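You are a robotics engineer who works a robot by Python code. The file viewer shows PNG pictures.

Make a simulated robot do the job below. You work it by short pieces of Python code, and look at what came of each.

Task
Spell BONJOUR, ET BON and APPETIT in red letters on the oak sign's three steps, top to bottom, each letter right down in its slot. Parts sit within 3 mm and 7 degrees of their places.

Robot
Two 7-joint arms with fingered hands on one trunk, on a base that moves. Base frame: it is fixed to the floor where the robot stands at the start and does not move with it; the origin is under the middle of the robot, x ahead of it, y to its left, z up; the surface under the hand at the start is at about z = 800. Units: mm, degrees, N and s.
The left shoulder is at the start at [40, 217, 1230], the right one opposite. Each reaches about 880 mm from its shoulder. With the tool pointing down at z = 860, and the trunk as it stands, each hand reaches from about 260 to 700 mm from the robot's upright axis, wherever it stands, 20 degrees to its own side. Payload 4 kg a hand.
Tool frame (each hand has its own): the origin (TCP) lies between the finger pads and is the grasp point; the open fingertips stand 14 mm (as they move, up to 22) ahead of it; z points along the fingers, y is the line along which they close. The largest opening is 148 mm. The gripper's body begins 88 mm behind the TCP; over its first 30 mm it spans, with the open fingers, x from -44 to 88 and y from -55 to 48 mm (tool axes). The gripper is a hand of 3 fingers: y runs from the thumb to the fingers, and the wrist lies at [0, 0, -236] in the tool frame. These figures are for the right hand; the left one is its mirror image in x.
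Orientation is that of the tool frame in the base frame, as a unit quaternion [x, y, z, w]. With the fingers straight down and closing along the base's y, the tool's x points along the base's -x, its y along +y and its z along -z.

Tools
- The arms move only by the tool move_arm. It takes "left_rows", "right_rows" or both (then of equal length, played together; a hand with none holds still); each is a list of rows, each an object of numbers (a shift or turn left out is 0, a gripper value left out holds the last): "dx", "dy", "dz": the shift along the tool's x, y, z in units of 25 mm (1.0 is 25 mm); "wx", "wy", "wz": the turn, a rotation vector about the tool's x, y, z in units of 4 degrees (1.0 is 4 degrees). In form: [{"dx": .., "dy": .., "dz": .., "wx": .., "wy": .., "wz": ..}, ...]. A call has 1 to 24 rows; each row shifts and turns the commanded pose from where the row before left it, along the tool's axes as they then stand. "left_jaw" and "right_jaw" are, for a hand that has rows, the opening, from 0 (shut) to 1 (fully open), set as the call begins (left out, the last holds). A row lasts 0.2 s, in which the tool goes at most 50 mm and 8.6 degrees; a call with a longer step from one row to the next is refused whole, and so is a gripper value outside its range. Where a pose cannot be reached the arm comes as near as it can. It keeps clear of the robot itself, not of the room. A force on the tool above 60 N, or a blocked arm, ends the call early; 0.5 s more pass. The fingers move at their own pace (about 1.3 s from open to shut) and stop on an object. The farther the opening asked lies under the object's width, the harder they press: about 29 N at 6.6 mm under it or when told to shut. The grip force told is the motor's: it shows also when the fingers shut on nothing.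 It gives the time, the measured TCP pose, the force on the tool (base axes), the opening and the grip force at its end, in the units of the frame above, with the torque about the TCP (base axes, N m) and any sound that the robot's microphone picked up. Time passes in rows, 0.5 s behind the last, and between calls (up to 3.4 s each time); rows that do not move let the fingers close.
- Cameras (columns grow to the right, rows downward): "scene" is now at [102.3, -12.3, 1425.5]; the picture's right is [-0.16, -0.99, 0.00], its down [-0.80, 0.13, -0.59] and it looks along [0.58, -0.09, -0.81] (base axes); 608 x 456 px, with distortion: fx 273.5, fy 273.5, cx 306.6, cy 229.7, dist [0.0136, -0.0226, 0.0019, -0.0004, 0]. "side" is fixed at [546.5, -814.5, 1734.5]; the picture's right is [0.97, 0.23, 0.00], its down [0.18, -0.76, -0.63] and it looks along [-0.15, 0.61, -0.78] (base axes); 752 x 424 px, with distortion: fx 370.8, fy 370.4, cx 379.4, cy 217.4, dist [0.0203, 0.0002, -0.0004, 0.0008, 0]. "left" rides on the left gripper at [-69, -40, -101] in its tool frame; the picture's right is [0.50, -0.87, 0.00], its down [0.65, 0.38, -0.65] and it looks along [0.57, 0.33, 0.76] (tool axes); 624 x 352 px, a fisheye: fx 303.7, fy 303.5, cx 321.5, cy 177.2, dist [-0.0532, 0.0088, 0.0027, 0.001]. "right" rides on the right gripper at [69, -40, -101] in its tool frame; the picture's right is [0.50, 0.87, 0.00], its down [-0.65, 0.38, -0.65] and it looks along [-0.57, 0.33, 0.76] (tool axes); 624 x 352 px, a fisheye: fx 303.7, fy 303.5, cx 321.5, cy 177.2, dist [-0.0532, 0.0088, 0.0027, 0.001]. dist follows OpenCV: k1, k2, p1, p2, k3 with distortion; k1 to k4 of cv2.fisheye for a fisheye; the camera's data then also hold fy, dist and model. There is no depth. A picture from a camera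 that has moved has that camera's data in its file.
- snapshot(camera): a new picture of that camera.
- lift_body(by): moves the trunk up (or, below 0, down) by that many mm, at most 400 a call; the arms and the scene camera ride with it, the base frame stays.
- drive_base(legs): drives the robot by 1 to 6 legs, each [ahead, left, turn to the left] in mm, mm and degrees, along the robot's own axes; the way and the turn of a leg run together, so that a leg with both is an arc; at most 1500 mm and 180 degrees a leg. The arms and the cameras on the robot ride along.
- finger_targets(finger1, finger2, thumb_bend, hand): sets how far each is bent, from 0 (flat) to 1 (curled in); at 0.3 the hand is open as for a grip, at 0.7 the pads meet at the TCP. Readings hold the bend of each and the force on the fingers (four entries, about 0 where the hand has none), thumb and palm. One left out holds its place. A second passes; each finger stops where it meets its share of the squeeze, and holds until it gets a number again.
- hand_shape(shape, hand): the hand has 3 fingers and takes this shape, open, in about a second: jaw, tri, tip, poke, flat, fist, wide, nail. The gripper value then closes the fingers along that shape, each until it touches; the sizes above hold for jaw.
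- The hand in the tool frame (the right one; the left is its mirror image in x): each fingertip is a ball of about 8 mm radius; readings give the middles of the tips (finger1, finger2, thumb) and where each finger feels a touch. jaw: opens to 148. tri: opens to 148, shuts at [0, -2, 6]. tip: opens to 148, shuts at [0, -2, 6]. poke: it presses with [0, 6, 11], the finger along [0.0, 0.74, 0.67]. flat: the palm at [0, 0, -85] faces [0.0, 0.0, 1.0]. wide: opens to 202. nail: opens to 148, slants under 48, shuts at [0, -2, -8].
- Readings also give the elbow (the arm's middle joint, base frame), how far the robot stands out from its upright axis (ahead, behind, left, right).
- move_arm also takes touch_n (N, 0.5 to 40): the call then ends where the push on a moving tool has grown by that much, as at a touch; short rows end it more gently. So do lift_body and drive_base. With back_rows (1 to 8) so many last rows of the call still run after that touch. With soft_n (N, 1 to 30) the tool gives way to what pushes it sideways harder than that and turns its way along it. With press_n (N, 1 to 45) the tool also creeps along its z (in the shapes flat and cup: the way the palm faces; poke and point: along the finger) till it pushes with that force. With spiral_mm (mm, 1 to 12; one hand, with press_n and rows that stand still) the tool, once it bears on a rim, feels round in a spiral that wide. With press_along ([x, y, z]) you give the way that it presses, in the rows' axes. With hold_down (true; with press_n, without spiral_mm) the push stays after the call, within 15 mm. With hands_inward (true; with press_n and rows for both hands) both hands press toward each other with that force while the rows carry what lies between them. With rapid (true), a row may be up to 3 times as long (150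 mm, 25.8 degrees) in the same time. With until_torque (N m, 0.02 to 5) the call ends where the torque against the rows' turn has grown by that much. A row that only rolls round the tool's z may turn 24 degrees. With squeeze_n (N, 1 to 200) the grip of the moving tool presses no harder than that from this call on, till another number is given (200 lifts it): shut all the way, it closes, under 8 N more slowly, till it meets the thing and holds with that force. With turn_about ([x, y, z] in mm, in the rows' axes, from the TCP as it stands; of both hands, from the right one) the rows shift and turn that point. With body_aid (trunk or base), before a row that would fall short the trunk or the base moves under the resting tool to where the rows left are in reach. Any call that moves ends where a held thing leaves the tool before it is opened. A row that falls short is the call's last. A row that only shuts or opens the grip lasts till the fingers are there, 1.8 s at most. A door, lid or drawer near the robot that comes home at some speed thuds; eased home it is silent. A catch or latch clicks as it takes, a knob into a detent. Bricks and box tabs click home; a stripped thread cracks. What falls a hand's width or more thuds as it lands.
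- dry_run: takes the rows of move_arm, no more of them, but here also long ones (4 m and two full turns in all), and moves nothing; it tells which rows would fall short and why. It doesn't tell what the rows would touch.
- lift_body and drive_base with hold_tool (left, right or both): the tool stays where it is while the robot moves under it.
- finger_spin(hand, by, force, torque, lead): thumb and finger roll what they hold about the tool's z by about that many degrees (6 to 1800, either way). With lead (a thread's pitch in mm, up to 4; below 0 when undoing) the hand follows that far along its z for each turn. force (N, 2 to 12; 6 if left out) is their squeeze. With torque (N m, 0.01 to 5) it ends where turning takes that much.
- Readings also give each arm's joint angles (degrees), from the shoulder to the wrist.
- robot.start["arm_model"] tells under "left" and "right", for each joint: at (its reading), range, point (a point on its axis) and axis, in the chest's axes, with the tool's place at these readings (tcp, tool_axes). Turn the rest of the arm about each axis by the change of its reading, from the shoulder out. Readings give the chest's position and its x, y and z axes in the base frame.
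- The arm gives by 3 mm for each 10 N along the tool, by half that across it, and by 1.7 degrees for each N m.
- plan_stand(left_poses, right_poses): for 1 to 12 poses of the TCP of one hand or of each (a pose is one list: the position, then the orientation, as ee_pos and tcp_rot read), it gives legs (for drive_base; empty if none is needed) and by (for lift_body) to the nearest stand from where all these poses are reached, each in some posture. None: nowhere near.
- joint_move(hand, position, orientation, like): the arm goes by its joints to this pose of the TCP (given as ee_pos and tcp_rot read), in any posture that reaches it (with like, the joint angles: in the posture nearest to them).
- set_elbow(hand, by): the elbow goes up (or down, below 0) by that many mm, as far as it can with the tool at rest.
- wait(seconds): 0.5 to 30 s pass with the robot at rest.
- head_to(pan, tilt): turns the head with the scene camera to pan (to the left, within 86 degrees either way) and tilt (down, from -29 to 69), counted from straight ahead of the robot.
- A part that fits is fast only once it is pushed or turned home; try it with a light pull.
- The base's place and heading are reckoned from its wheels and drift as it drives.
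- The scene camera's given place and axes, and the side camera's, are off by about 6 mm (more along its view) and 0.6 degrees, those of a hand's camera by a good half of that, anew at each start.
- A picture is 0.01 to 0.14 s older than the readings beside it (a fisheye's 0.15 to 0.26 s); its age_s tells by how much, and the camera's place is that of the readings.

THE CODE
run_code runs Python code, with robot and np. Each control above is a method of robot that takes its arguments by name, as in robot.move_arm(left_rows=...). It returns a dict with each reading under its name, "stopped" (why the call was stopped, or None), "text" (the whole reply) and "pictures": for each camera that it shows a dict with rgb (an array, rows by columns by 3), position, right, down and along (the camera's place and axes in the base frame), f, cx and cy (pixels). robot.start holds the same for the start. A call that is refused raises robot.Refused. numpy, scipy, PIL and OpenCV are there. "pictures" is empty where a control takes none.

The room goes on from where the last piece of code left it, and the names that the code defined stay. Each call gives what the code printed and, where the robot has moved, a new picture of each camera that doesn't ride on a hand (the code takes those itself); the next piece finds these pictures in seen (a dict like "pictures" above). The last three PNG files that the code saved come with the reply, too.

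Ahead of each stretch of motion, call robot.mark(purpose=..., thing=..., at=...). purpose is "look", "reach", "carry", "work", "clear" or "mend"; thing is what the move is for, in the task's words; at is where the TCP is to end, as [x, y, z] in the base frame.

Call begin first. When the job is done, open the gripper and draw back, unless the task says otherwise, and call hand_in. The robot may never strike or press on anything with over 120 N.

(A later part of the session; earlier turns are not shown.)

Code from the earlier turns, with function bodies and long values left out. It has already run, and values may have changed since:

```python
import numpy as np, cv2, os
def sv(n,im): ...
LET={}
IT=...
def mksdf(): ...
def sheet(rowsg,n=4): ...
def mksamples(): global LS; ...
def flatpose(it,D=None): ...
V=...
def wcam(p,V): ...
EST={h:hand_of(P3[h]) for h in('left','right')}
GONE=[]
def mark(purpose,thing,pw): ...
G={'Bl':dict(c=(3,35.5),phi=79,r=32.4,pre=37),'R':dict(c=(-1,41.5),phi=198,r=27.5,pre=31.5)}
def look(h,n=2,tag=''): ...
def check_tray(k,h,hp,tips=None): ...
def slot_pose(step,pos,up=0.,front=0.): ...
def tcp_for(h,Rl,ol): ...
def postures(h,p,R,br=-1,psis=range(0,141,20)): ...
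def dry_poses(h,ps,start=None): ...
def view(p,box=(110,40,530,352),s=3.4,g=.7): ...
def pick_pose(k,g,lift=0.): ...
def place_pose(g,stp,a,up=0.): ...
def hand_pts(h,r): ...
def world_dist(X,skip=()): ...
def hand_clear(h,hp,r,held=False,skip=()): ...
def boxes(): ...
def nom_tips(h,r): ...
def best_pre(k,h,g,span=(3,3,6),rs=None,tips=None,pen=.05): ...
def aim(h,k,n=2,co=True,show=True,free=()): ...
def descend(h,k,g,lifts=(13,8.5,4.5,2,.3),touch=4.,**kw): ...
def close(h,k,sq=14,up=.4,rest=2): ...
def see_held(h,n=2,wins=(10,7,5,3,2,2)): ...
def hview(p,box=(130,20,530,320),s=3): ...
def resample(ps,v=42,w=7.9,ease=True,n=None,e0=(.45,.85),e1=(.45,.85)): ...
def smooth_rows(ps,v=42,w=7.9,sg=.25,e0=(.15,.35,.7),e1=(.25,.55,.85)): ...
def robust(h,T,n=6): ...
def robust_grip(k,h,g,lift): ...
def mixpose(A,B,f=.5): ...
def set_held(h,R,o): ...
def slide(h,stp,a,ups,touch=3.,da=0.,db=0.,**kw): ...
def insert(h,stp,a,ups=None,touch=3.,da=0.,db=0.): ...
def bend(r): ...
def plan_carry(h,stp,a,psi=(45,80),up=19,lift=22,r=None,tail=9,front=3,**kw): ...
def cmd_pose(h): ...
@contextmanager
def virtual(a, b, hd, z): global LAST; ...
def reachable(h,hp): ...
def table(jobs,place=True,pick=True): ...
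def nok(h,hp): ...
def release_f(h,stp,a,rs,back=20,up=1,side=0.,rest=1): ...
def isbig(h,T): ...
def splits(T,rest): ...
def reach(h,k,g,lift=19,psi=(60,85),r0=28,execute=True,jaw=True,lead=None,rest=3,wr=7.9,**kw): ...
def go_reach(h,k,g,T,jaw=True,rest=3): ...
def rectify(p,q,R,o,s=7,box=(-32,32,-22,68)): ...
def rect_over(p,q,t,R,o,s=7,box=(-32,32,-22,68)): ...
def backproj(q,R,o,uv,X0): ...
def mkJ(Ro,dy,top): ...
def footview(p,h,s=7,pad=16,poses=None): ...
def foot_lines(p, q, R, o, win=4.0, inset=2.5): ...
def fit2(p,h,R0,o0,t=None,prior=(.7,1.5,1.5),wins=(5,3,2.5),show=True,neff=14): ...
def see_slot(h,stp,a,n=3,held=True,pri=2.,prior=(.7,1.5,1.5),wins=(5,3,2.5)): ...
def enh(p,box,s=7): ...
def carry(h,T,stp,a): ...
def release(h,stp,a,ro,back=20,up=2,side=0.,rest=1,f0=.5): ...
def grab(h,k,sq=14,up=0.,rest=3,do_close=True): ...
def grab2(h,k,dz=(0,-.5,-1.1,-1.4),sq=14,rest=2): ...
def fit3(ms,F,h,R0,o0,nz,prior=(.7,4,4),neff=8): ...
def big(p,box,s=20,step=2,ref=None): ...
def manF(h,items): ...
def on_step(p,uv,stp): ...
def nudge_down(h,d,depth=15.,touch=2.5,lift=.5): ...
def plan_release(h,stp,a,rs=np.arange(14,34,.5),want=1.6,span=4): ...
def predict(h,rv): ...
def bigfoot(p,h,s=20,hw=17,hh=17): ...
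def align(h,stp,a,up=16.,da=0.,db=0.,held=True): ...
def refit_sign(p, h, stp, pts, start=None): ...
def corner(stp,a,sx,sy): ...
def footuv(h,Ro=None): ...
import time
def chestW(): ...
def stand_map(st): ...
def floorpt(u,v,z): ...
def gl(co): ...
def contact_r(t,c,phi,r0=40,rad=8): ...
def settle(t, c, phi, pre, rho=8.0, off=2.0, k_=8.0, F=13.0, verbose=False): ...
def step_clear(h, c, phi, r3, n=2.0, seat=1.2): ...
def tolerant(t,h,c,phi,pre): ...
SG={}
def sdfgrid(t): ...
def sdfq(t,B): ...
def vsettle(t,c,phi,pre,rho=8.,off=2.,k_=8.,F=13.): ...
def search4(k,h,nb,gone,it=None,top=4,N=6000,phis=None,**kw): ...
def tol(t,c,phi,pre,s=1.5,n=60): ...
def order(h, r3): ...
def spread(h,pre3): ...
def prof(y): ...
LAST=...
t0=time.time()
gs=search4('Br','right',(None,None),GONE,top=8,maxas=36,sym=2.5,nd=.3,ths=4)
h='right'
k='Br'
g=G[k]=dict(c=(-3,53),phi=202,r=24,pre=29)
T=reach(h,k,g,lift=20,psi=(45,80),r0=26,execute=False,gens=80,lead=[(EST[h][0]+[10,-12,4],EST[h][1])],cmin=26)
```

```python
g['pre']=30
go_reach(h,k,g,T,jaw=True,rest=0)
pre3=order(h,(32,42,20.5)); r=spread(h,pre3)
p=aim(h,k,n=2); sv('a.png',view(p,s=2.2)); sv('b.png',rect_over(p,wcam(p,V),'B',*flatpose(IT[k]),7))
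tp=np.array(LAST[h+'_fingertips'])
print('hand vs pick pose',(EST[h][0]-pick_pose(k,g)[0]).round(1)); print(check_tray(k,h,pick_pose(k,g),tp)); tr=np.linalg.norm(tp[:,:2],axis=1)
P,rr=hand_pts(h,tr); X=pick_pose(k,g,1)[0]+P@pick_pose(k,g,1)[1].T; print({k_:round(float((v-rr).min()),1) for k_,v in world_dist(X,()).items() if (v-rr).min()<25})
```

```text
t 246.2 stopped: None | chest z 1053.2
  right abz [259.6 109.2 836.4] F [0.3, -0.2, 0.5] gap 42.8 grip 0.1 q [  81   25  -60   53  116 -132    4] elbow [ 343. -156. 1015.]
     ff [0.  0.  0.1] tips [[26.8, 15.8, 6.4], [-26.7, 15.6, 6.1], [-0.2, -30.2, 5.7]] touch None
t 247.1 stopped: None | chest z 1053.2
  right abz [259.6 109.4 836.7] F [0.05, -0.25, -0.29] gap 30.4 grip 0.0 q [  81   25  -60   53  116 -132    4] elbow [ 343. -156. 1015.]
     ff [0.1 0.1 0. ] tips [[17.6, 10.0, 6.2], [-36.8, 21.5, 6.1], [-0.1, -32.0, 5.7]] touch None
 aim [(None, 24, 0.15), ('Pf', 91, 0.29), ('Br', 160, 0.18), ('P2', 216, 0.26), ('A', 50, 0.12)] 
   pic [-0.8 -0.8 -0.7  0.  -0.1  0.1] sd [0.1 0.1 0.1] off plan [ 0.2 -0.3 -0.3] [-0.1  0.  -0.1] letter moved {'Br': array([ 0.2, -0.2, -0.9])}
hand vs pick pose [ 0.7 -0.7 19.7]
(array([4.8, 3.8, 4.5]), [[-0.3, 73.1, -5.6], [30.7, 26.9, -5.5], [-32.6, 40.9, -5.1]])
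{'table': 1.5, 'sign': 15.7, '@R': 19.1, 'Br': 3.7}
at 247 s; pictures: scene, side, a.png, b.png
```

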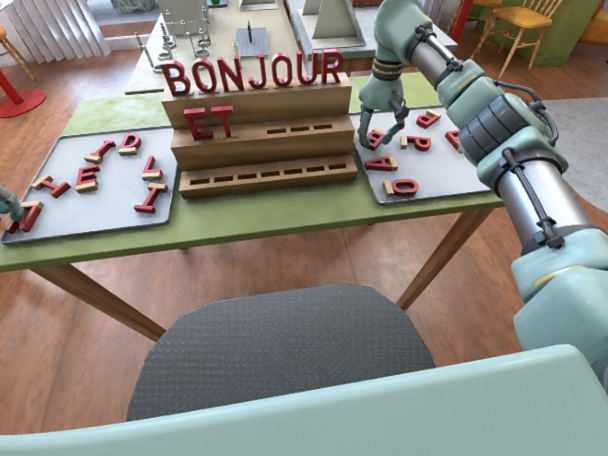

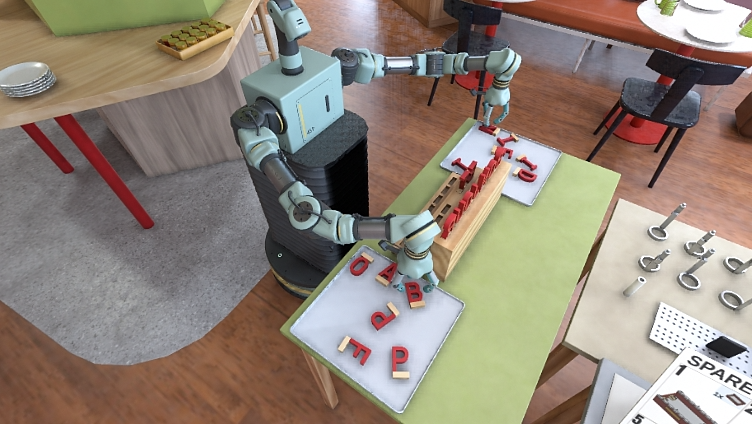

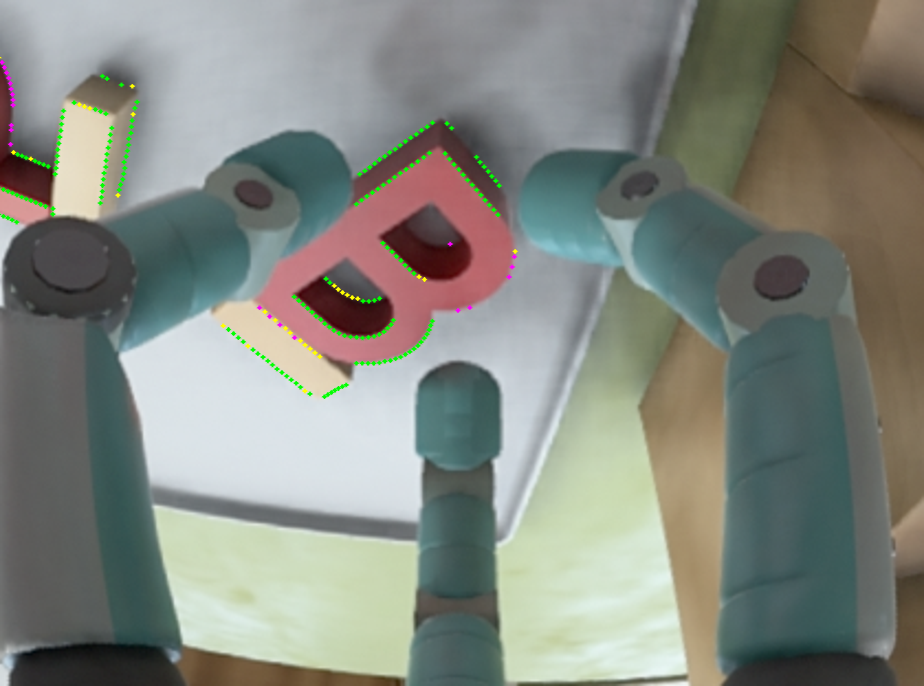

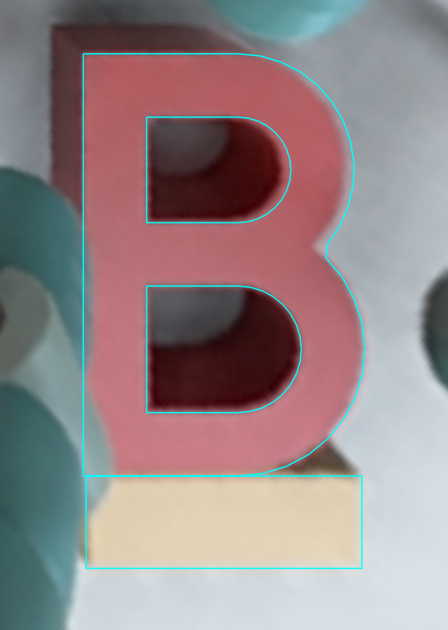

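```python
LB=[]
for L_ in LET['B']:
    a_=np.array(L_,float); w_=np.clip((a_[:,1]-29)/4,0,1)*np.clip((a_[:,0]-0)/np.where(a_[:,0].max()>15,17,9.5),0,1); a_[:,0]-=1.0*w_; LB.append([tuple(v) for v in a_])
LET['B']=LB; mksdf(); mksamples(); SG.pop('B',None)
tol('B',(-3,53),202,(32,42,20.5),s=1.3); tol('B',(-3,53.8),202,(32,42,20.5),s=1.3)
mark('reach','letter B',pick_pose(k,g)[0])
r=descend(h,k,g,lifts=(15,10,6,3.2,1.6))
if not r['stopped']: p=grab2(h,k,dz=(0,-.2,-.4,-.5),rest=3)
```

```text
B (-3, 53) 202 bad 0 slide 4.0 rot 6.6 fmin 2.3 end [-3.2 55. ] +- [1.2 0.7] 202.2 +- 1.7 r [24.1 31.3 12.2]
B (-3, 53.8) 202 bad 0 slide 3.4 rot 10.7 fmin 1.2 end [-3.3 55.7] +- [1.2 0.9] 203.9 +- 3.4 r [24.3 31.2 11.6]
t 248.9 stopped: None | chest z 1053.2
  right abz [259.  111.3 819.4] F [-1.5, 0.1, 1.2] gap 30.8 grip 0.6 q [  79   24  -60   52  113 -130    3] elbow [ 341. -155. 1006.]
     ff [0.  0.  1.3] tips [[17.4, 10.5, 6.3], [-37.7, 22.4, 5.5], [-0.1, -32.0, 5.7]] touch [None, None, [-1.0, -34.0, 14.8]]
t 251.1 stopped: None | chest z 1053.2
  right abz [259.3 110.9 818.1] F [0.26, -0.52, 2.44] gap 28.4 grip 14.1 q [  79   24  -60   53  113 -130    3] elbow [ 342. -156. 1004.]
     ff [10.7 15.1 11.6] tips [[8.6, 5.3, 4.8], [-28.5, 17.0, 5.2], [0.5, -19.2, 4.2]] touch [[3.3, 3.6, 5.3], [-26.2, 14.4, 6.1], [-1.8, -15.1, 4.7]]
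 grab Br [('Pf', 158), ('P2', 211), ('A', 51)] hand off plan [0.3 0.  0.4]
   shift in closing [ 3.3 -3.3  0. ] [ 0.   0.  -1.4]
 fit2 red 112 pts 0.14 px bias 0.0/-0.3 foot [('bot', -0.0), ('bot', -0.0), ('top', 0.1), ('top', -0.1), ('R', 0.2)] moved [0.1 0.5 0.2] [ 0.2  0.  -0.1]
   TCP in letter [-7.7 56.1  2.1] tips in letter [[-6.2, 66.1, -2.7], [19.2, 36.6, -2.9], [-25.5, 49.0, -2.3]] bend [0.69, 0.56, 0.63]
at 251 s; pictures: scene, side, b.png
```

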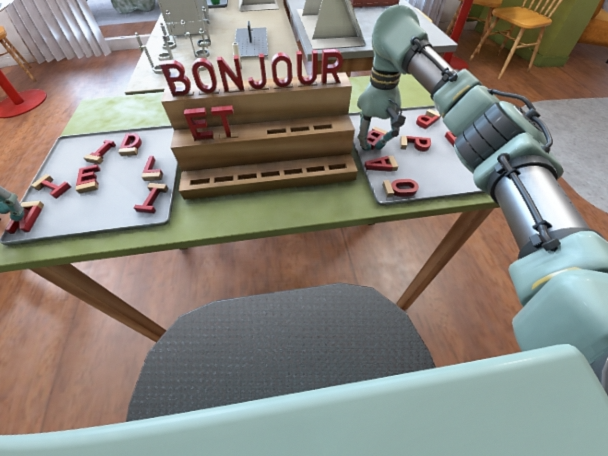

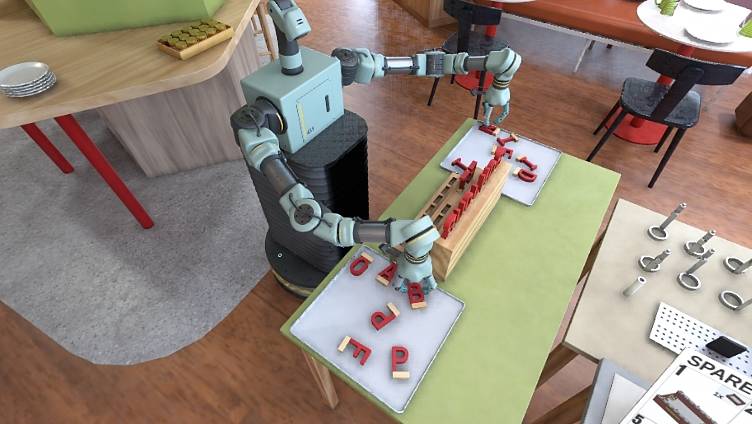

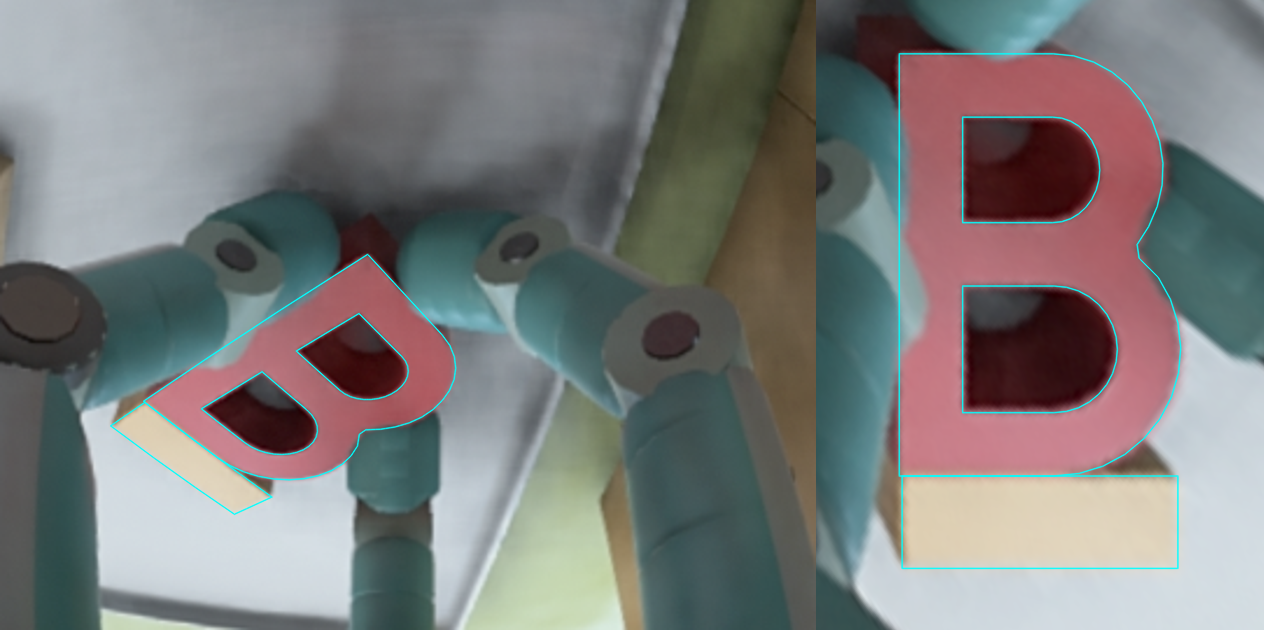

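```python
T=plan_carry(h,1,.5,psi=(45,55),up=19,extra=0,gens=80,cmin=24)
print(dry_poses(h,T+[tcp_for(h,*slot_pose(1,.5,0))],EST[h]))
```

```text
cost 26.7 {'rows': 18.8, 'len': 4.8, 'joints': 3.1, 'bend': 0.1} psi 45 extra 0 q [  49    9  -57  119    5 -107  154] x [113 -42 113  -7  10  25  16  10   3  -4   2  -2   4  -7  -3   1   1  -1]
0 [259 110 824] z [ 0.  0. -1.] [  80   25  -60   53  114 -131    3] psi 63 arm (112, 13) hand (5.3, 'table') err 0
3 [256  88 871] z [-0.12  0.1  -0.99] [  81   34  -59   70  122 -127   20] psi 64 arm (133, 32) hand (28.4, 'sign') err 0
6 [220  60 928] z [-0.3   0.28 -0.91] [  80   42  -55   90  121 -114   41] psi 63 arm (149, 51) hand (24.9, 'sign') err 1
9 [154  56 962] z [-0.39  0.5  -0.77] [  77   42  -51  106  105 -100   65] psi 61 arm (145, 62) hand (25.3, 'sign') err 1
12 [103  60 981] z [-0.4   0.7  -0.59] [ 72  38 -50 118  83 -94  92] psi 60 arm (130, 78) hand (26.1, 'sign') err 1
15 [ 70  64 992] z [-0.33  0.87 -0.38] [  65   31  -50  125   59 -100  119] psi 57 arm (103, 83) hand (27.6, 'sign') err 1
18 [ 45  67 991] z [-0.18  0.97 -0.18] [  56   19  -51  126   33 -107  137] psi 50 arm (62, 36) hand (23.4, 'sign') err 1
21 [ 21  69 981] z [-0.01  1.   -0.02] [  50   10  -55  120    8 -106  151] psi 45 arm (27, 28) hand (15.2, 'sign') err 1
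23 [ 18  72 971] z [ 0.01  1.   -0.  ] [  49   10  -57  118    4 -105  154] psi 45 arm (24, 30) hand (5.4, 'sign') err 1
min clearance (5.4, 'sign') rows 24 min margin [89. 33. 86. 17. 41. 32. 18.] max step 10.0
Traceback (most recent call last):
  File "code225", line 2, in <module>
    print(dry_poses(h,T+[tcp_for(h,*slot_pose(1,.5,0))],EST[h]))
          ~~~~~~~~~^^^^^^^^^^^^^^^^^^^^^^^^^^^^^^^^^^^^^^^^^^^^
  File "code44", line 5, in dry_poses
    t=robot.dry_run(**{h+'_rows':torows(*(start or fkw(h,np.array(LAST[h+'_joint angles']))),ps)})['text']
      ~~~~~~~~~~~~~^^^^^^^^^^^^^^^^^^^^^^^^^^^^^^^^^^^^^^^^^^^^^^^^^^^^^^^^^^^^^^^^^^^^^^^^^^^^^^^
Refused: the rows must be a list of 1 to 24 entries
at 251 s; pictures: scene, side
```

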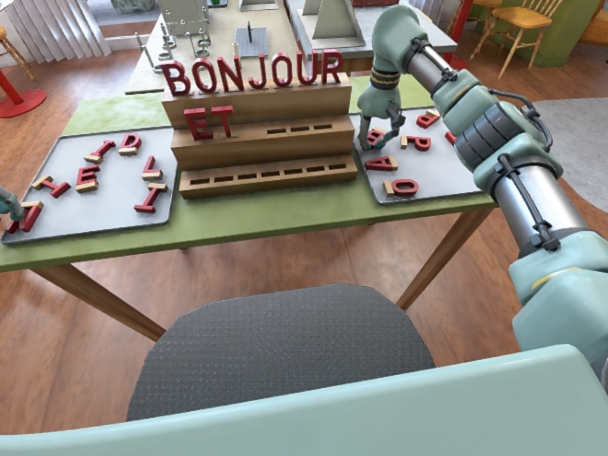

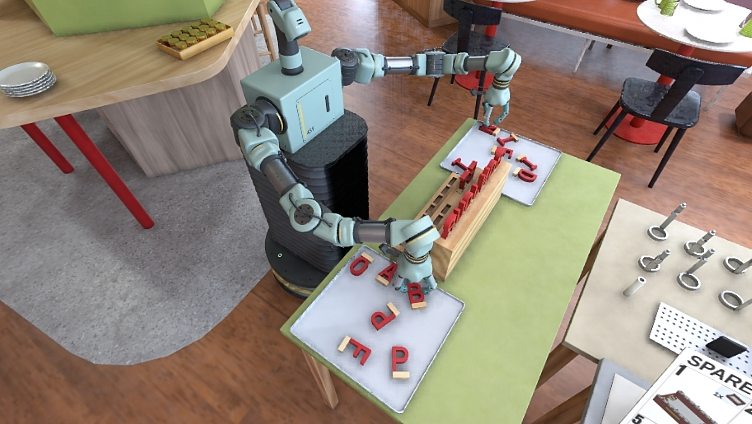

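```python
p=carry(h,T,1,.5)
```

```text
t 257.0 stopped: None | chest z 1054.6
  right abz [ 18.3  71.5 971.6] F [-0.1, -0.02, -0.23] gap 28.7 grip 13.8 q [  45    8  -53  118    0 -101  148] elbow [ 237. -222.  811.]
     ff [ 9.9 14.3 11.5] tips [[7.6, 6.4, 4.2], [-30.5, 16.4, 5.7], [0.3, -18.6, 5.0]] touch [[2.6, 2.4, 5.2], [-26.3, 13.7, 6.6], [-1.4, -15.1, 4.6]]
 fit2 red 98 pts 0.25 px bias 0.2/-0.3 foot [('top', -0.0), ('top', 0.2), ('R', -0.1)] moved [ 1.1 -0.4 -1.3] [-0.5 -0.7 -1.2]
 sign 92 pts 0.08 px pic [-1.1  0.8 -1.2  0.1  0.   0. ] sd [0.3 0.4 0.2] off plan [-0.9 -1.9  0.2]
    foot bottom vs slot mouth (a,b,z) [-1.2 -0.4  5.5] tilt about a,b,z [ 1.1  0.9 -0.2]
at 257 s; pictures: scene, side, b.png, a.png
```

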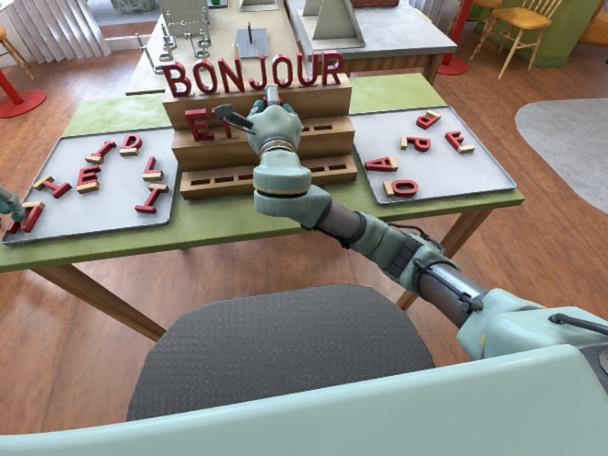

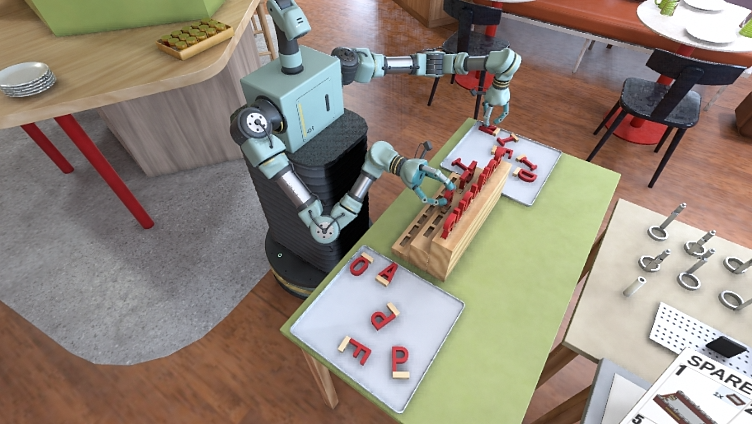

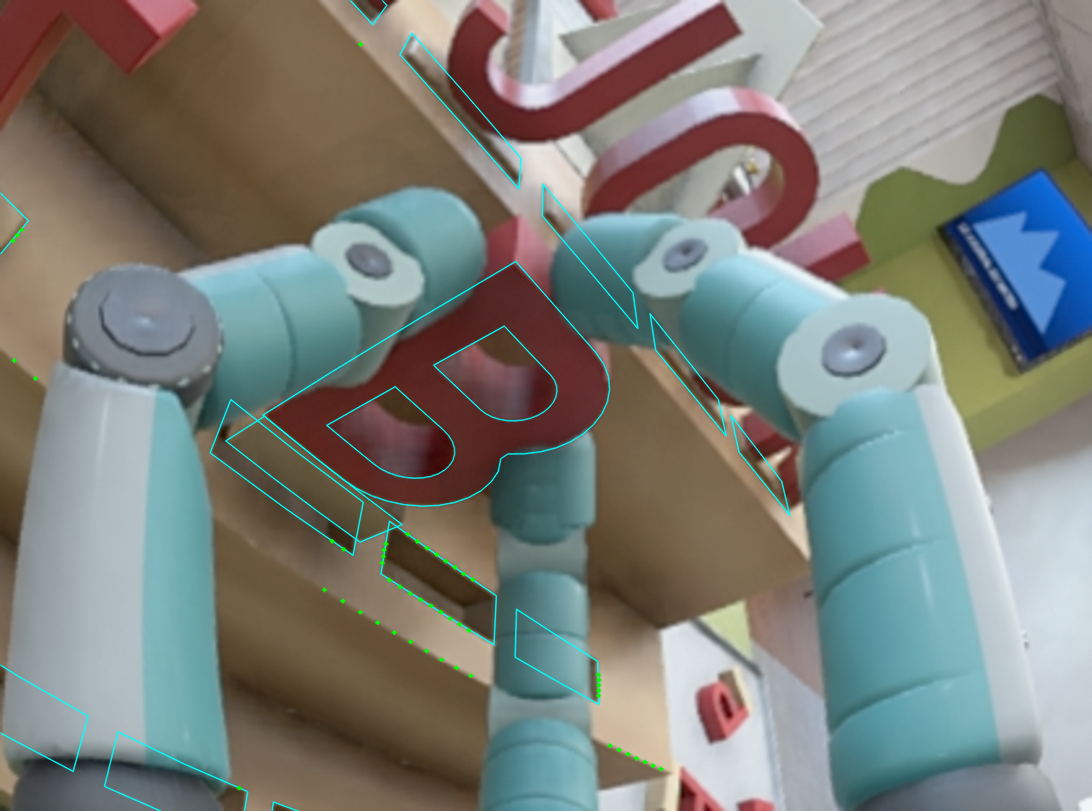

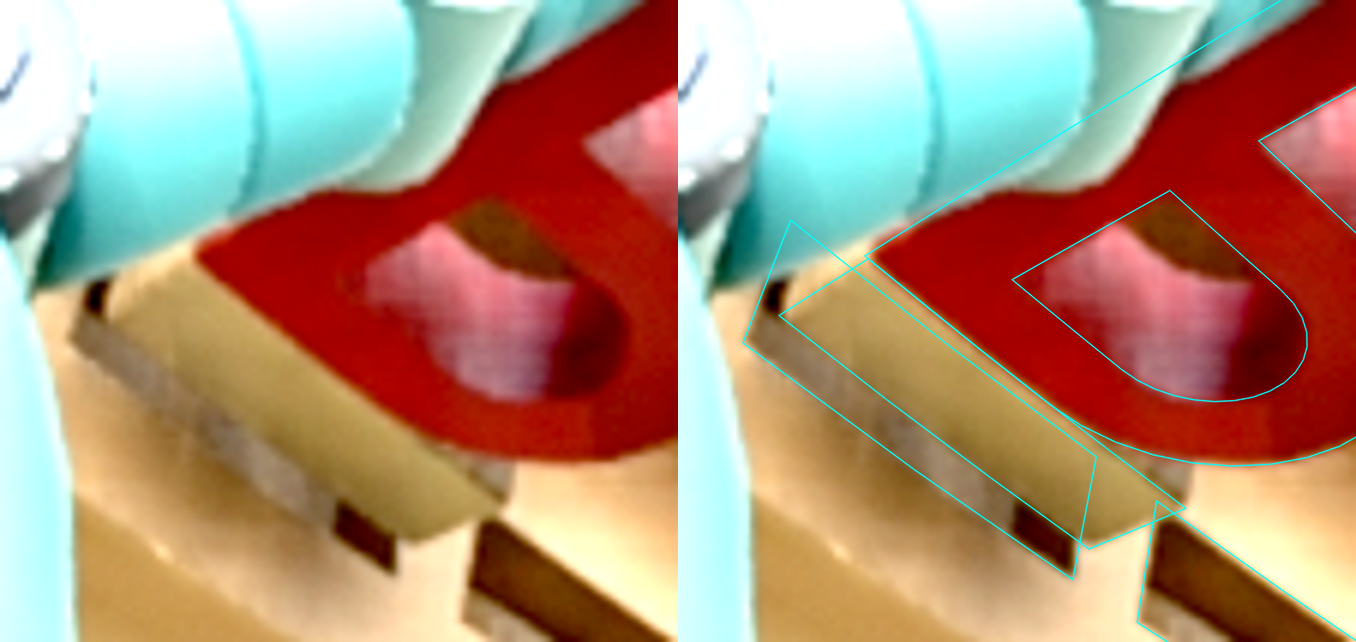

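```python
r=insert(h,1,.5,ups=[17.8,16.5,15.2,14,12.8,11.2,9,6,3.5,2,1,0,-1,-2,-3],touch=2.5)
p=look(h,3,'ins'); sv('a.png',big(p,(170,170,290,270),9,4,(200,200,280,260)))
```

```text
t 260.3 stopped: stopped in row 14 (right hand): the force on the tool changed by as much as was asked; the commanded pose now lies on the row's line, as far along as the tool got | chest z 1054.6
  right abz [ 17.5  72.7 954.1] F [0.4, -0.5, 2.2] gap 28.5 grip 13.9 q [ 44   8 -53 117  -1 -99 148] elbow [ 241. -229.  801.]
     ff [ 9.5 14.4 11.7] tips [[9.1, 6.1, 5.1], [-30.0, 18.4, 5.4], [0.3, -18.6, 5.0]] touch [[4.9, 3.8, 6.2], [-25.8, 15.6, 5.4], [-2.5, -14.6, 5.2]]
!! right stopped in row 14 (right hand): the force on the tool changed by as much as was asked; the commanded pose now lies on the row's line, as far along as the tool got off by [0.43 1.2  4.73]
   went down 17.5 -> foot bottom at -12.0
at 260 s; pictures: scene, side, a.png
```

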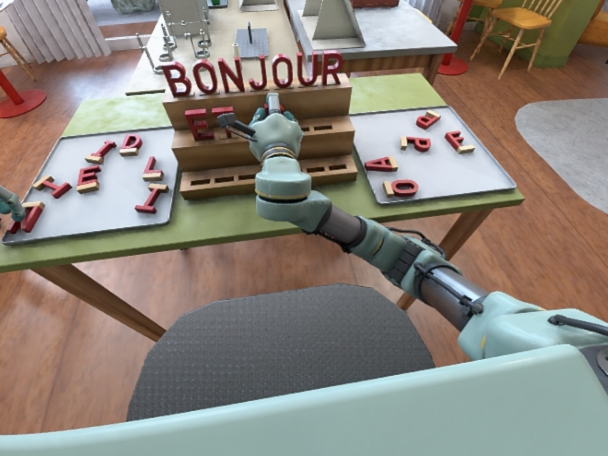

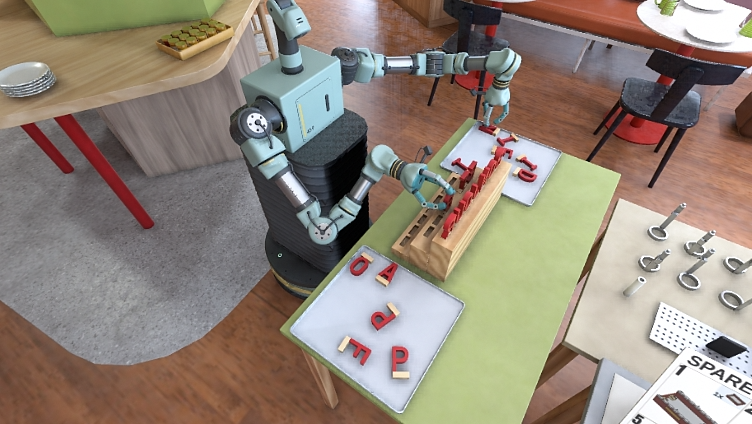

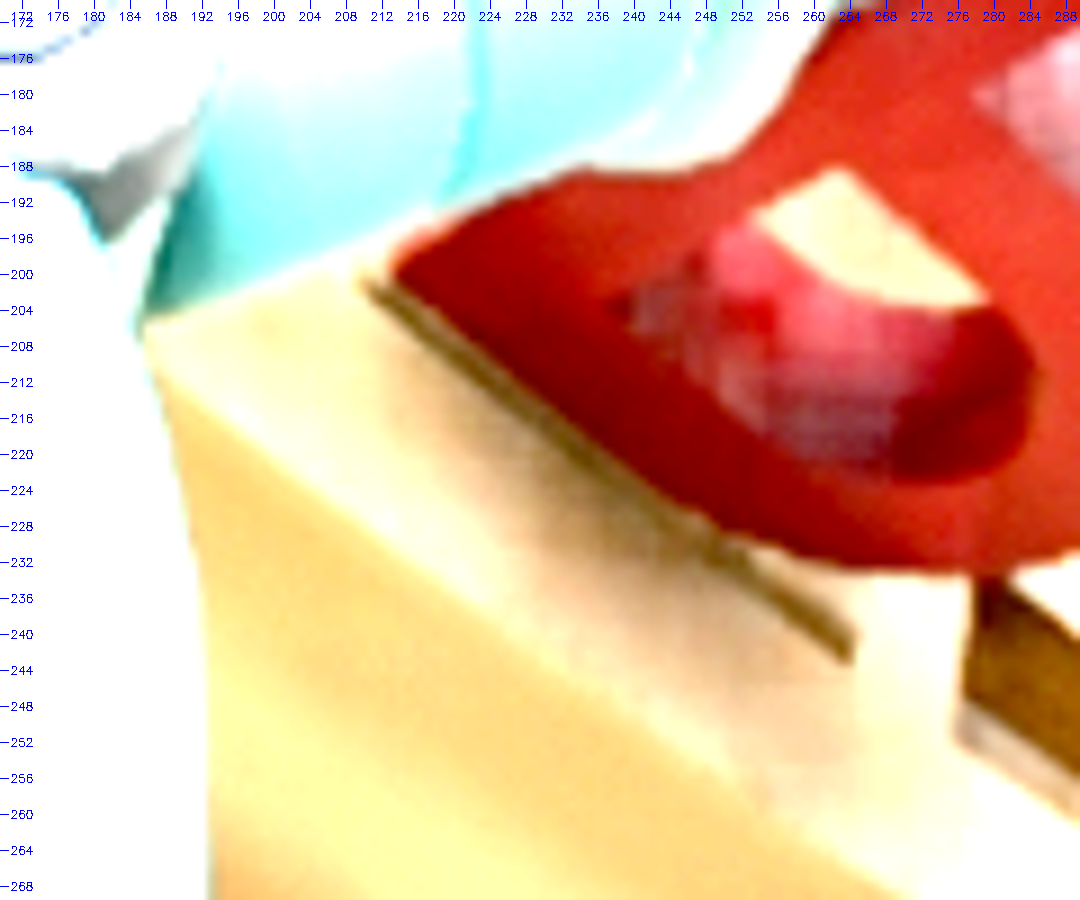

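```python
EST[h]=cmd_pose(h); print(EST[h][0].round(1),tcp_for(h,*slot_pose(1,.5,1.2))[0].round(1))
rel=plan_release(h,1,.5,rs=np.arange(36,46,1.),want=2.2)
s0=EST[h]; assert dry_poses(h,[(s0[0]+[rel[1],-b_,rel[2]],s0[1]) for b_ in(0,7,16,21)],s0)=='every row is in reach'
r=release(h,1,.5,rel[0],back=21,up=rel[2],side=rel[1],rest=0,f0=.3)
t0=time.time()
gs=search4('Or','right',('B','N'),GONE,top=8,maxas=36,sym=2.5,nd=.3,ths=4); print(time.time()-t0); sv('a.png',sheet([gs[:4],gs[4:]]))
```

```text
[ 17.4  73.  953.9] [ 17.   71.5 953.6]
 release r 44.0 shift 0.0 0.0 own 2.5 step 11.5 nb 9.0
t 262.6 stopped: None | chest z 1054.6
  right abz [ 18.2  51.9 954. ] F [-0.8, 0.3, 0.2] gap 71.9 grip 0.1 q [  41    7  -53  121   -1 -102  146] elbow [ 234. -245.  790.]
     ff [0. 0. 0.] tips [[37.6, 22.0, 6.3], [-37.7, 22.0, 6.6], [-0.1, -44.2, 5.7]] touch None
Or [-6. 57.] 44.0 [15.3 13.3 15.7] dl [5. 5. 5.] clr 1.7 stp 13.7 nb 3.9 s0 4.1 sw 6.4 hgt 8 cost 14.3 end [-7.5 58.2] 51.3 [10.8  9.  13.1] [ 7.5 11.8 18.4] step 21.3
Or [-6. 57.] 164.0 [13.3 15.7 15.3] dl [5. 5. 5.] clr 1.7 stp 13.7 nb 6.3 s0 4.1 sw 6.4 hgt 8 cost 14.3 end [-7.5 58.2] 171.3 [ 9.  13.1 10.8] [11.8 18.4  7.5] step 21.3
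Or [-1.5 58.5] 152.0 [13.2 15.9 14.2] dl [6. 7. 5.] clr 1.3 stp 14.0 nb 7.4 s0 3.8 sw 3.3 hgt 8 cost 14.8 end [ 0.1 60.2] 146.5 [ 8.7 13.5  9.7] [10.1 19.6 10.2] step 20.9
Or [-4.5 54. ] 160.0 [16.4 12.6 19. ] dl [5. 7. 5.] clr 1.5 stp 13.2 nb 5.2 s0 1.7 sw 5.3 hgt 7 cost 14.8 end [-4.4 55.4] 161.4 [12.7 10.  15.5] [11.8 16.5  6.4] step 20.1
Or [-4.5 54. ] 40.0 [19.  16.4 12.6] dl [5. 5. 7.] clr 1.5 stp 13.2 nb 3.1 s0 1.7 sw 5.3 hgt 7 cost 14.8 end [-4.4 55.4] 41.4 [15.5 12.7 10. ] [ 6.4 11.8 16.5] step 20.1
Or [ 3. 60.] 144.0 [12.2 17.5 11.3] dl [6. 5. 3.] clr 1.9 stp 14.0 nb 3.3 s0 3.0 sw 6.2 hgt 8 cost 15.0 end [ 1.6 62. ] 147.0 [ 6.9 15.1  6.2] [ 9.6 20.9 10.7] step 21.1
Or [-9. 57.] 172.0 [11.9 17.1 14.1] dl [5. 3. 6.] clr 1.2 stp 13.9 nb 3.1 s0 2.4 sw 11.7 hgt 8 cost 22.5 end [-9.3 58.7] 174.8 [ 7.3 14.3  9.2] [12.1 18.4  7.6] step 21.4
Or [-3. 60.] 40.0 [11.6 12.1 17.4] dl [6. 6. 2.] clr 0.8 stp 14.5 nb 9.5 s0 6.9 sw 9.4 hgt 7 cost 26.8 end [-0.1 61.7] 28.0 [ 7.   7.4 15. ] [11.8  8.3 19.4] step 20.8
5.55159854888916
at 263 s; pictures: scene, side, a.png
```

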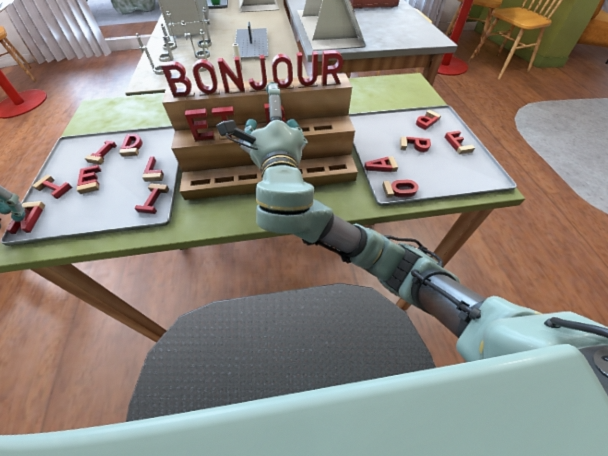

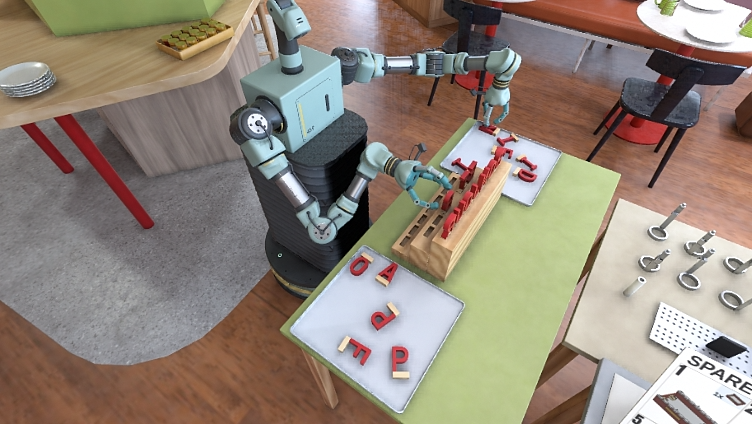

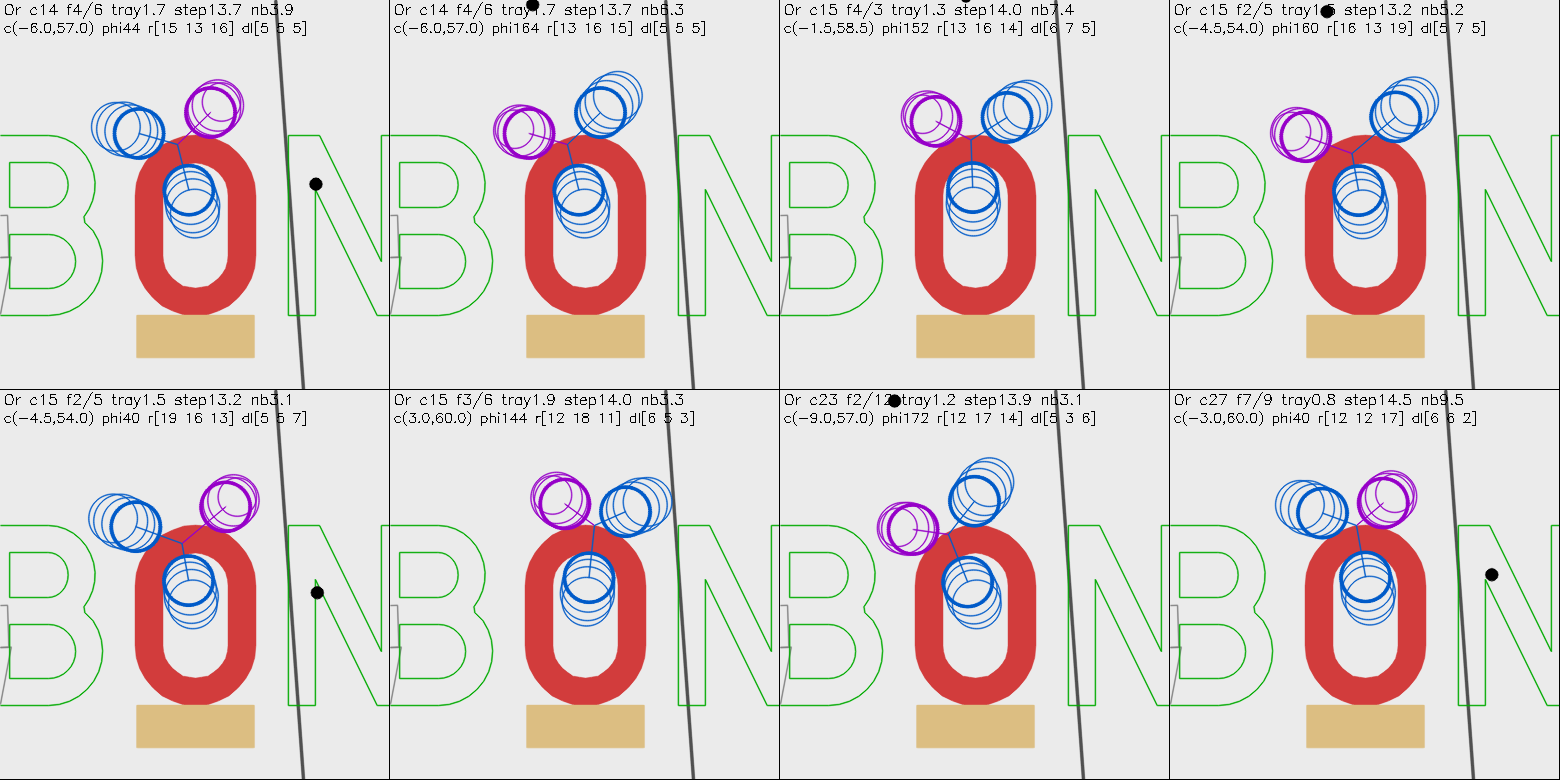

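```python
h='right'; k='Or'; g=G[k]=dict(c=(-.3,56.3),phi=150,r=12,pre=18.5)
for x in best_pre(k,h,g,span=(1,1.5,4),rs=(17.5,18,18.5,19,20)): print(x)
postures(h,*pick_pose(k,g),psis=(45,60,75,90)); postures(h,*place_pose(g,1,1.5),psis=range(35,110,15))
T=reach(h,k,g,lift=20,psi=(68,85),r0=40,execute=False,gens=80,lead=[(EST[h][0]+[8,-12,3],EST[h][1])],cmin=24,wr=8.4)
```

```text
(np.float64(1.9936666666666667), (np.float64(-0.8), np.float64(56.3)), np.float64(152.0), 20, array([2.3, 1.9, 3.4]))
(np.float64(1.9766666666666668), (np.float64(-0.8), np.float64(56.8)), np.float64(152.0), 20, array([2.3, 1.9, 3.8]))
(np.float64(1.9736666666666667), (np.float64(-0.8), np.float64(56.3)), np.float64(152.0), 19, array([2.2, 1.9, 2.5]))
(np.float64(1.9666666666666666), (np.float64(-0.8), np.float64(56.8)), np.float64(152.0), 19, array([2.7, 1.9, 2.9]))
  psi 60 [  60.   48.  -43.  102.  139. -154.  -39.] margin 10.0 clear (142, 49)
  psi 75 [  73.   54.  -65.  102.  128. -129.  -55.] margin 35.0 clear (162, 49)
  psi 90 [  90.   56.  -90.  102.  125. -109.  -65.] margin 39.0 clear (180, 49)
  psi 35 [  37.   13.  -44.  123.   -2.  -90. -168.] margin 4.0 clear (32, 52)
  psi 50 [  46.   21.  -57.  123.    4.  -98. -151.] margin 21.0 clear (55, 51)
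  psi 65 [  57.   26.  -71.  123.   11. -106. -134.] margin 21.0 clear (77, 49)
  psi 80 [  70.   28.  -86.  123.   19. -114. -117.] margin 21.0 clear (97, 52)
  psi 95 [  82.   27. -102.  123.   27. -120. -100.] margin 21.0 clear (97, 52)
cost 33.0 {'rows': 24.6, 'len': 4.6, 'joints': 3.7} psi 83 extra -1 q [  87   56  -80  102  132 -121  -59] x [ 57  32  69  -8  21  32   7 -28 -13   8  -1   0  -3  -7  -4   0   0  -1]
0 [ 26  41 956] z [-0.01  1.   -0.03] [  41    9  -53  125    1 -104  144] psi 37 arm (17, 62) hand (23.4, '@Br') err 0
3 [ 34  36 956] z [-0.21  0.97 -0.15] [  47   19  -53  131   23 -102  129] psi 47 arm (53, 45) hand (28.6, '@Br') err 0
6 [ 40  32 955] z [-0.4   0.87 -0.28] [ 57  32 -56 132  41 -90 110] psi 60 arm (96, 68) hand (28.9, '@Br') err 0
9 [ 51  28 951] z [-0.54  0.73 -0.43] [ 68  41 -62 127  60 -73  81] psi 69 arm (130, 92) hand (21.1, '@Br') err 0
12 [ 71  22 943] z [-0.6   0.54 -0.58] [ 77  46 -67 119  84 -65  44] psi 74 arm (151, 89) hand (21.0, '@Br') err 0
15 [103  12 931] z [-0.58  0.35 -0.73] [ 82  48 -70 110 109 -74  10] psi 76 arm (160, 86) hand (32.3, '@Br') err 0
18 [148  -3 914] z [-0.48  0.19 -0.86] [ 85  48 -72 103 124 -89 -14] psi 77 arm (164, 81) hand (35.0, 'sign') err 0
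21 [208 -21 889] z [-0.31  0.08 -0.95] [  87   50  -74  101  131 -104  -32] psi 79 arm (168, 81) hand (45.4, 'sign') err 1
24 [283 -39 862] z [-0.09  0.02 -1.  ] [  86   53  -77  101  132 -118  -50] psi 81 arm (174, 94) hand (30.4, 'Or') err 1
27 [318 -49 837] z [ 0. -0. -1.] [  83   56  -77  102  130 -121  -58] psi 82 arm (174, 69) hand (8.0, 'Or') err 1
min hand clearance 9.4 rows 28 min margin [83. 32. 70. 12. 32. 42. 28.]
at 263 s; pictures: scene, side
```

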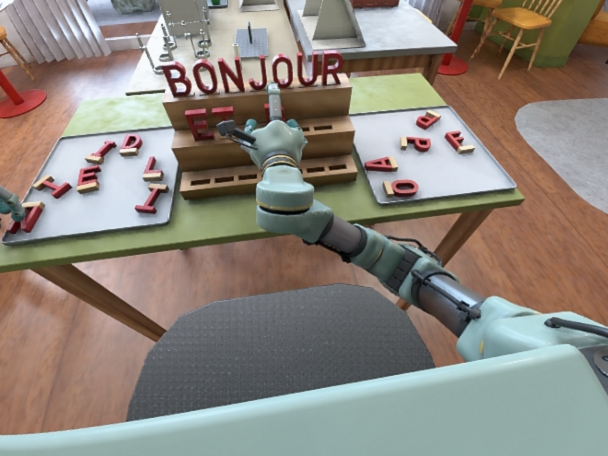

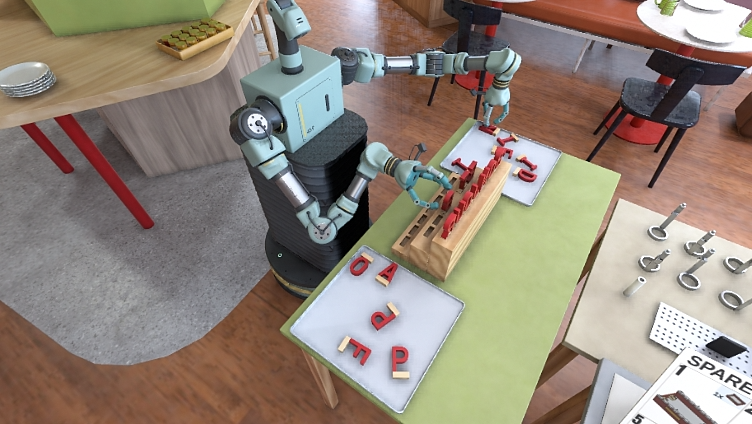

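```python
g=G[k]=dict(c=(-.8,56.3),phi=152,r=12,pre=19.3)
T=reach(h,k,g,lift=20,psi=(68,88),r0=36,execute=True,gens=80,lead=[(EST[h][0]+[8,-12,3],EST[h][1])],cmin=24,wr=10.2,rest=0)
h='left'; k='Nl'; g=G[k]; EST[h]=cmd_pose(h)
pre3=order(h,(22,51,22)); mark('reach','letter N',pick_pose(k,g)[0]); r=spread(h,pre3)
p=aim(h,k,n=3); sv('a.png',view(p,(60,20,560,352),2.2)); sv('b.png',rect_over(p,wcam(p,V),'N',*flatpose(IT[k]),7,box=(-50,50,-30,90)))
print('hand vs pick pose',(EST[h][0]-pick_pose(k,g)[0]).round(1))
```

```text
cost 28.8 {'rows': 20.5, 'len': 4.6, 'joints': 3.6} psi 81 extra -1 q [  84   55  -76  102  132 -124  -59] x [ 59  27  70  -8  21  30   6 -28 -12   7  -1   0  -3  -7  -4   0   0  -1]
0 [ 27  41 957] z [-0.02  1.   -0.03] [  41    9  -53  125    2 -104  144] psi 37 arm (18, 62) hand (21.7, '@Br') err 0
3 [ 39  34 955] z [-0.24  0.95 -0.18] [  48   22  -52  132   28 -103  125] psi 49 arm (60, 46) hand (32.0, '@Br') err 0
6 [ 50  28 952] z [-0.44  0.82 -0.35] [ 61  36 -57 131  50 -87 100] psi 62 arm (110, 86) hand (26.4, '@Br') err 0
9 [ 68  22 945] z [-0.56  0.63 -0.54] [ 72  45 -62 124  75 -71  61] psi 71 arm (142, 93) hand (25.1, '@Br') err 0
12 [102  11 933] z [-0.57  0.4  -0.71] [ 79  48 -66 113 104 -75  18] psi 74 arm (157, 89) hand (36.1, '@Br') err 0
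15 [153  -5 913] z [-0.47  0.2  -0.86] [ 83  48 -68 105 123 -92 -12] psi 75 arm (162, 83) hand (36.9, 'sign') err 0
18 [222 -24 884] z [-0.28  0.07 -0.96] [  84   50  -71  101  131 -109  -35] psi 77 arm (167, 85) hand (50.1, 'sign') err 1
21 [304 -44 855] z [-0.04  0.01 -1.  ] [  84   54  -74  102  132 -123  -55] psi 79 arm (173, 87) hand (25.9, 'Or') err 1
23 [318 -48 837] z [ 0. -0. -1.] [  81   55  -73  102  130 -124  -59] psi 80 arm (172, 69) hand (9.7, 'Or') err 1
min hand clearance 9.9 rows 24 min margin [86. 32. 73. 11. 32. 39. 28.]
t 267.8 stopped: None | chest z 1055.8
  right abz [320.1 -46.6 838. ] F [-0.5, 0.1, 0.9] gap 22.1 grip 0.0 q [  82   55  -75  102  130 -124  -59] elbow [ 495. -264. 1033.]
     ff [0. 0. 0.] tips [[15.0, 10.3, 6.3], [-17.1, 9.5, 5.5], [-0.1, -19.6, 5.9]] touch None
t 269.2 stopped: None | chest z 1055.8
  left abz [-537.7  -14.7  838.5] F [0.08, 0.21, -0.08] gap 47.6 grip 0.1 q [  68   58  -45   67  122 -140   23] elbow [-519. -285.  997.]
     ff [0.1 0.1 0. ] tips [[-41.0, 24.8, 6.5], [18.8, 10.7, 5.9], [-0.3, -22.7, 6.3]] touch None
 aim [('Nl', 132, 0.2), ('T2', 140, 0.14)] 
   pic [ 0.1 -1.   2.5 -0.3  0.  -0.1] sd [0.6 0.5 0.2] off plan [-0.4  1.  -1. ] [0.3 0.1 0.2] letter moved {'Nl': array([ 0.6, -0.4, -0.3])}
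hand vs pick pose [-0.5  0.9 20. ]
at 269 s; pictures: scene, side, a.png, b.png
```

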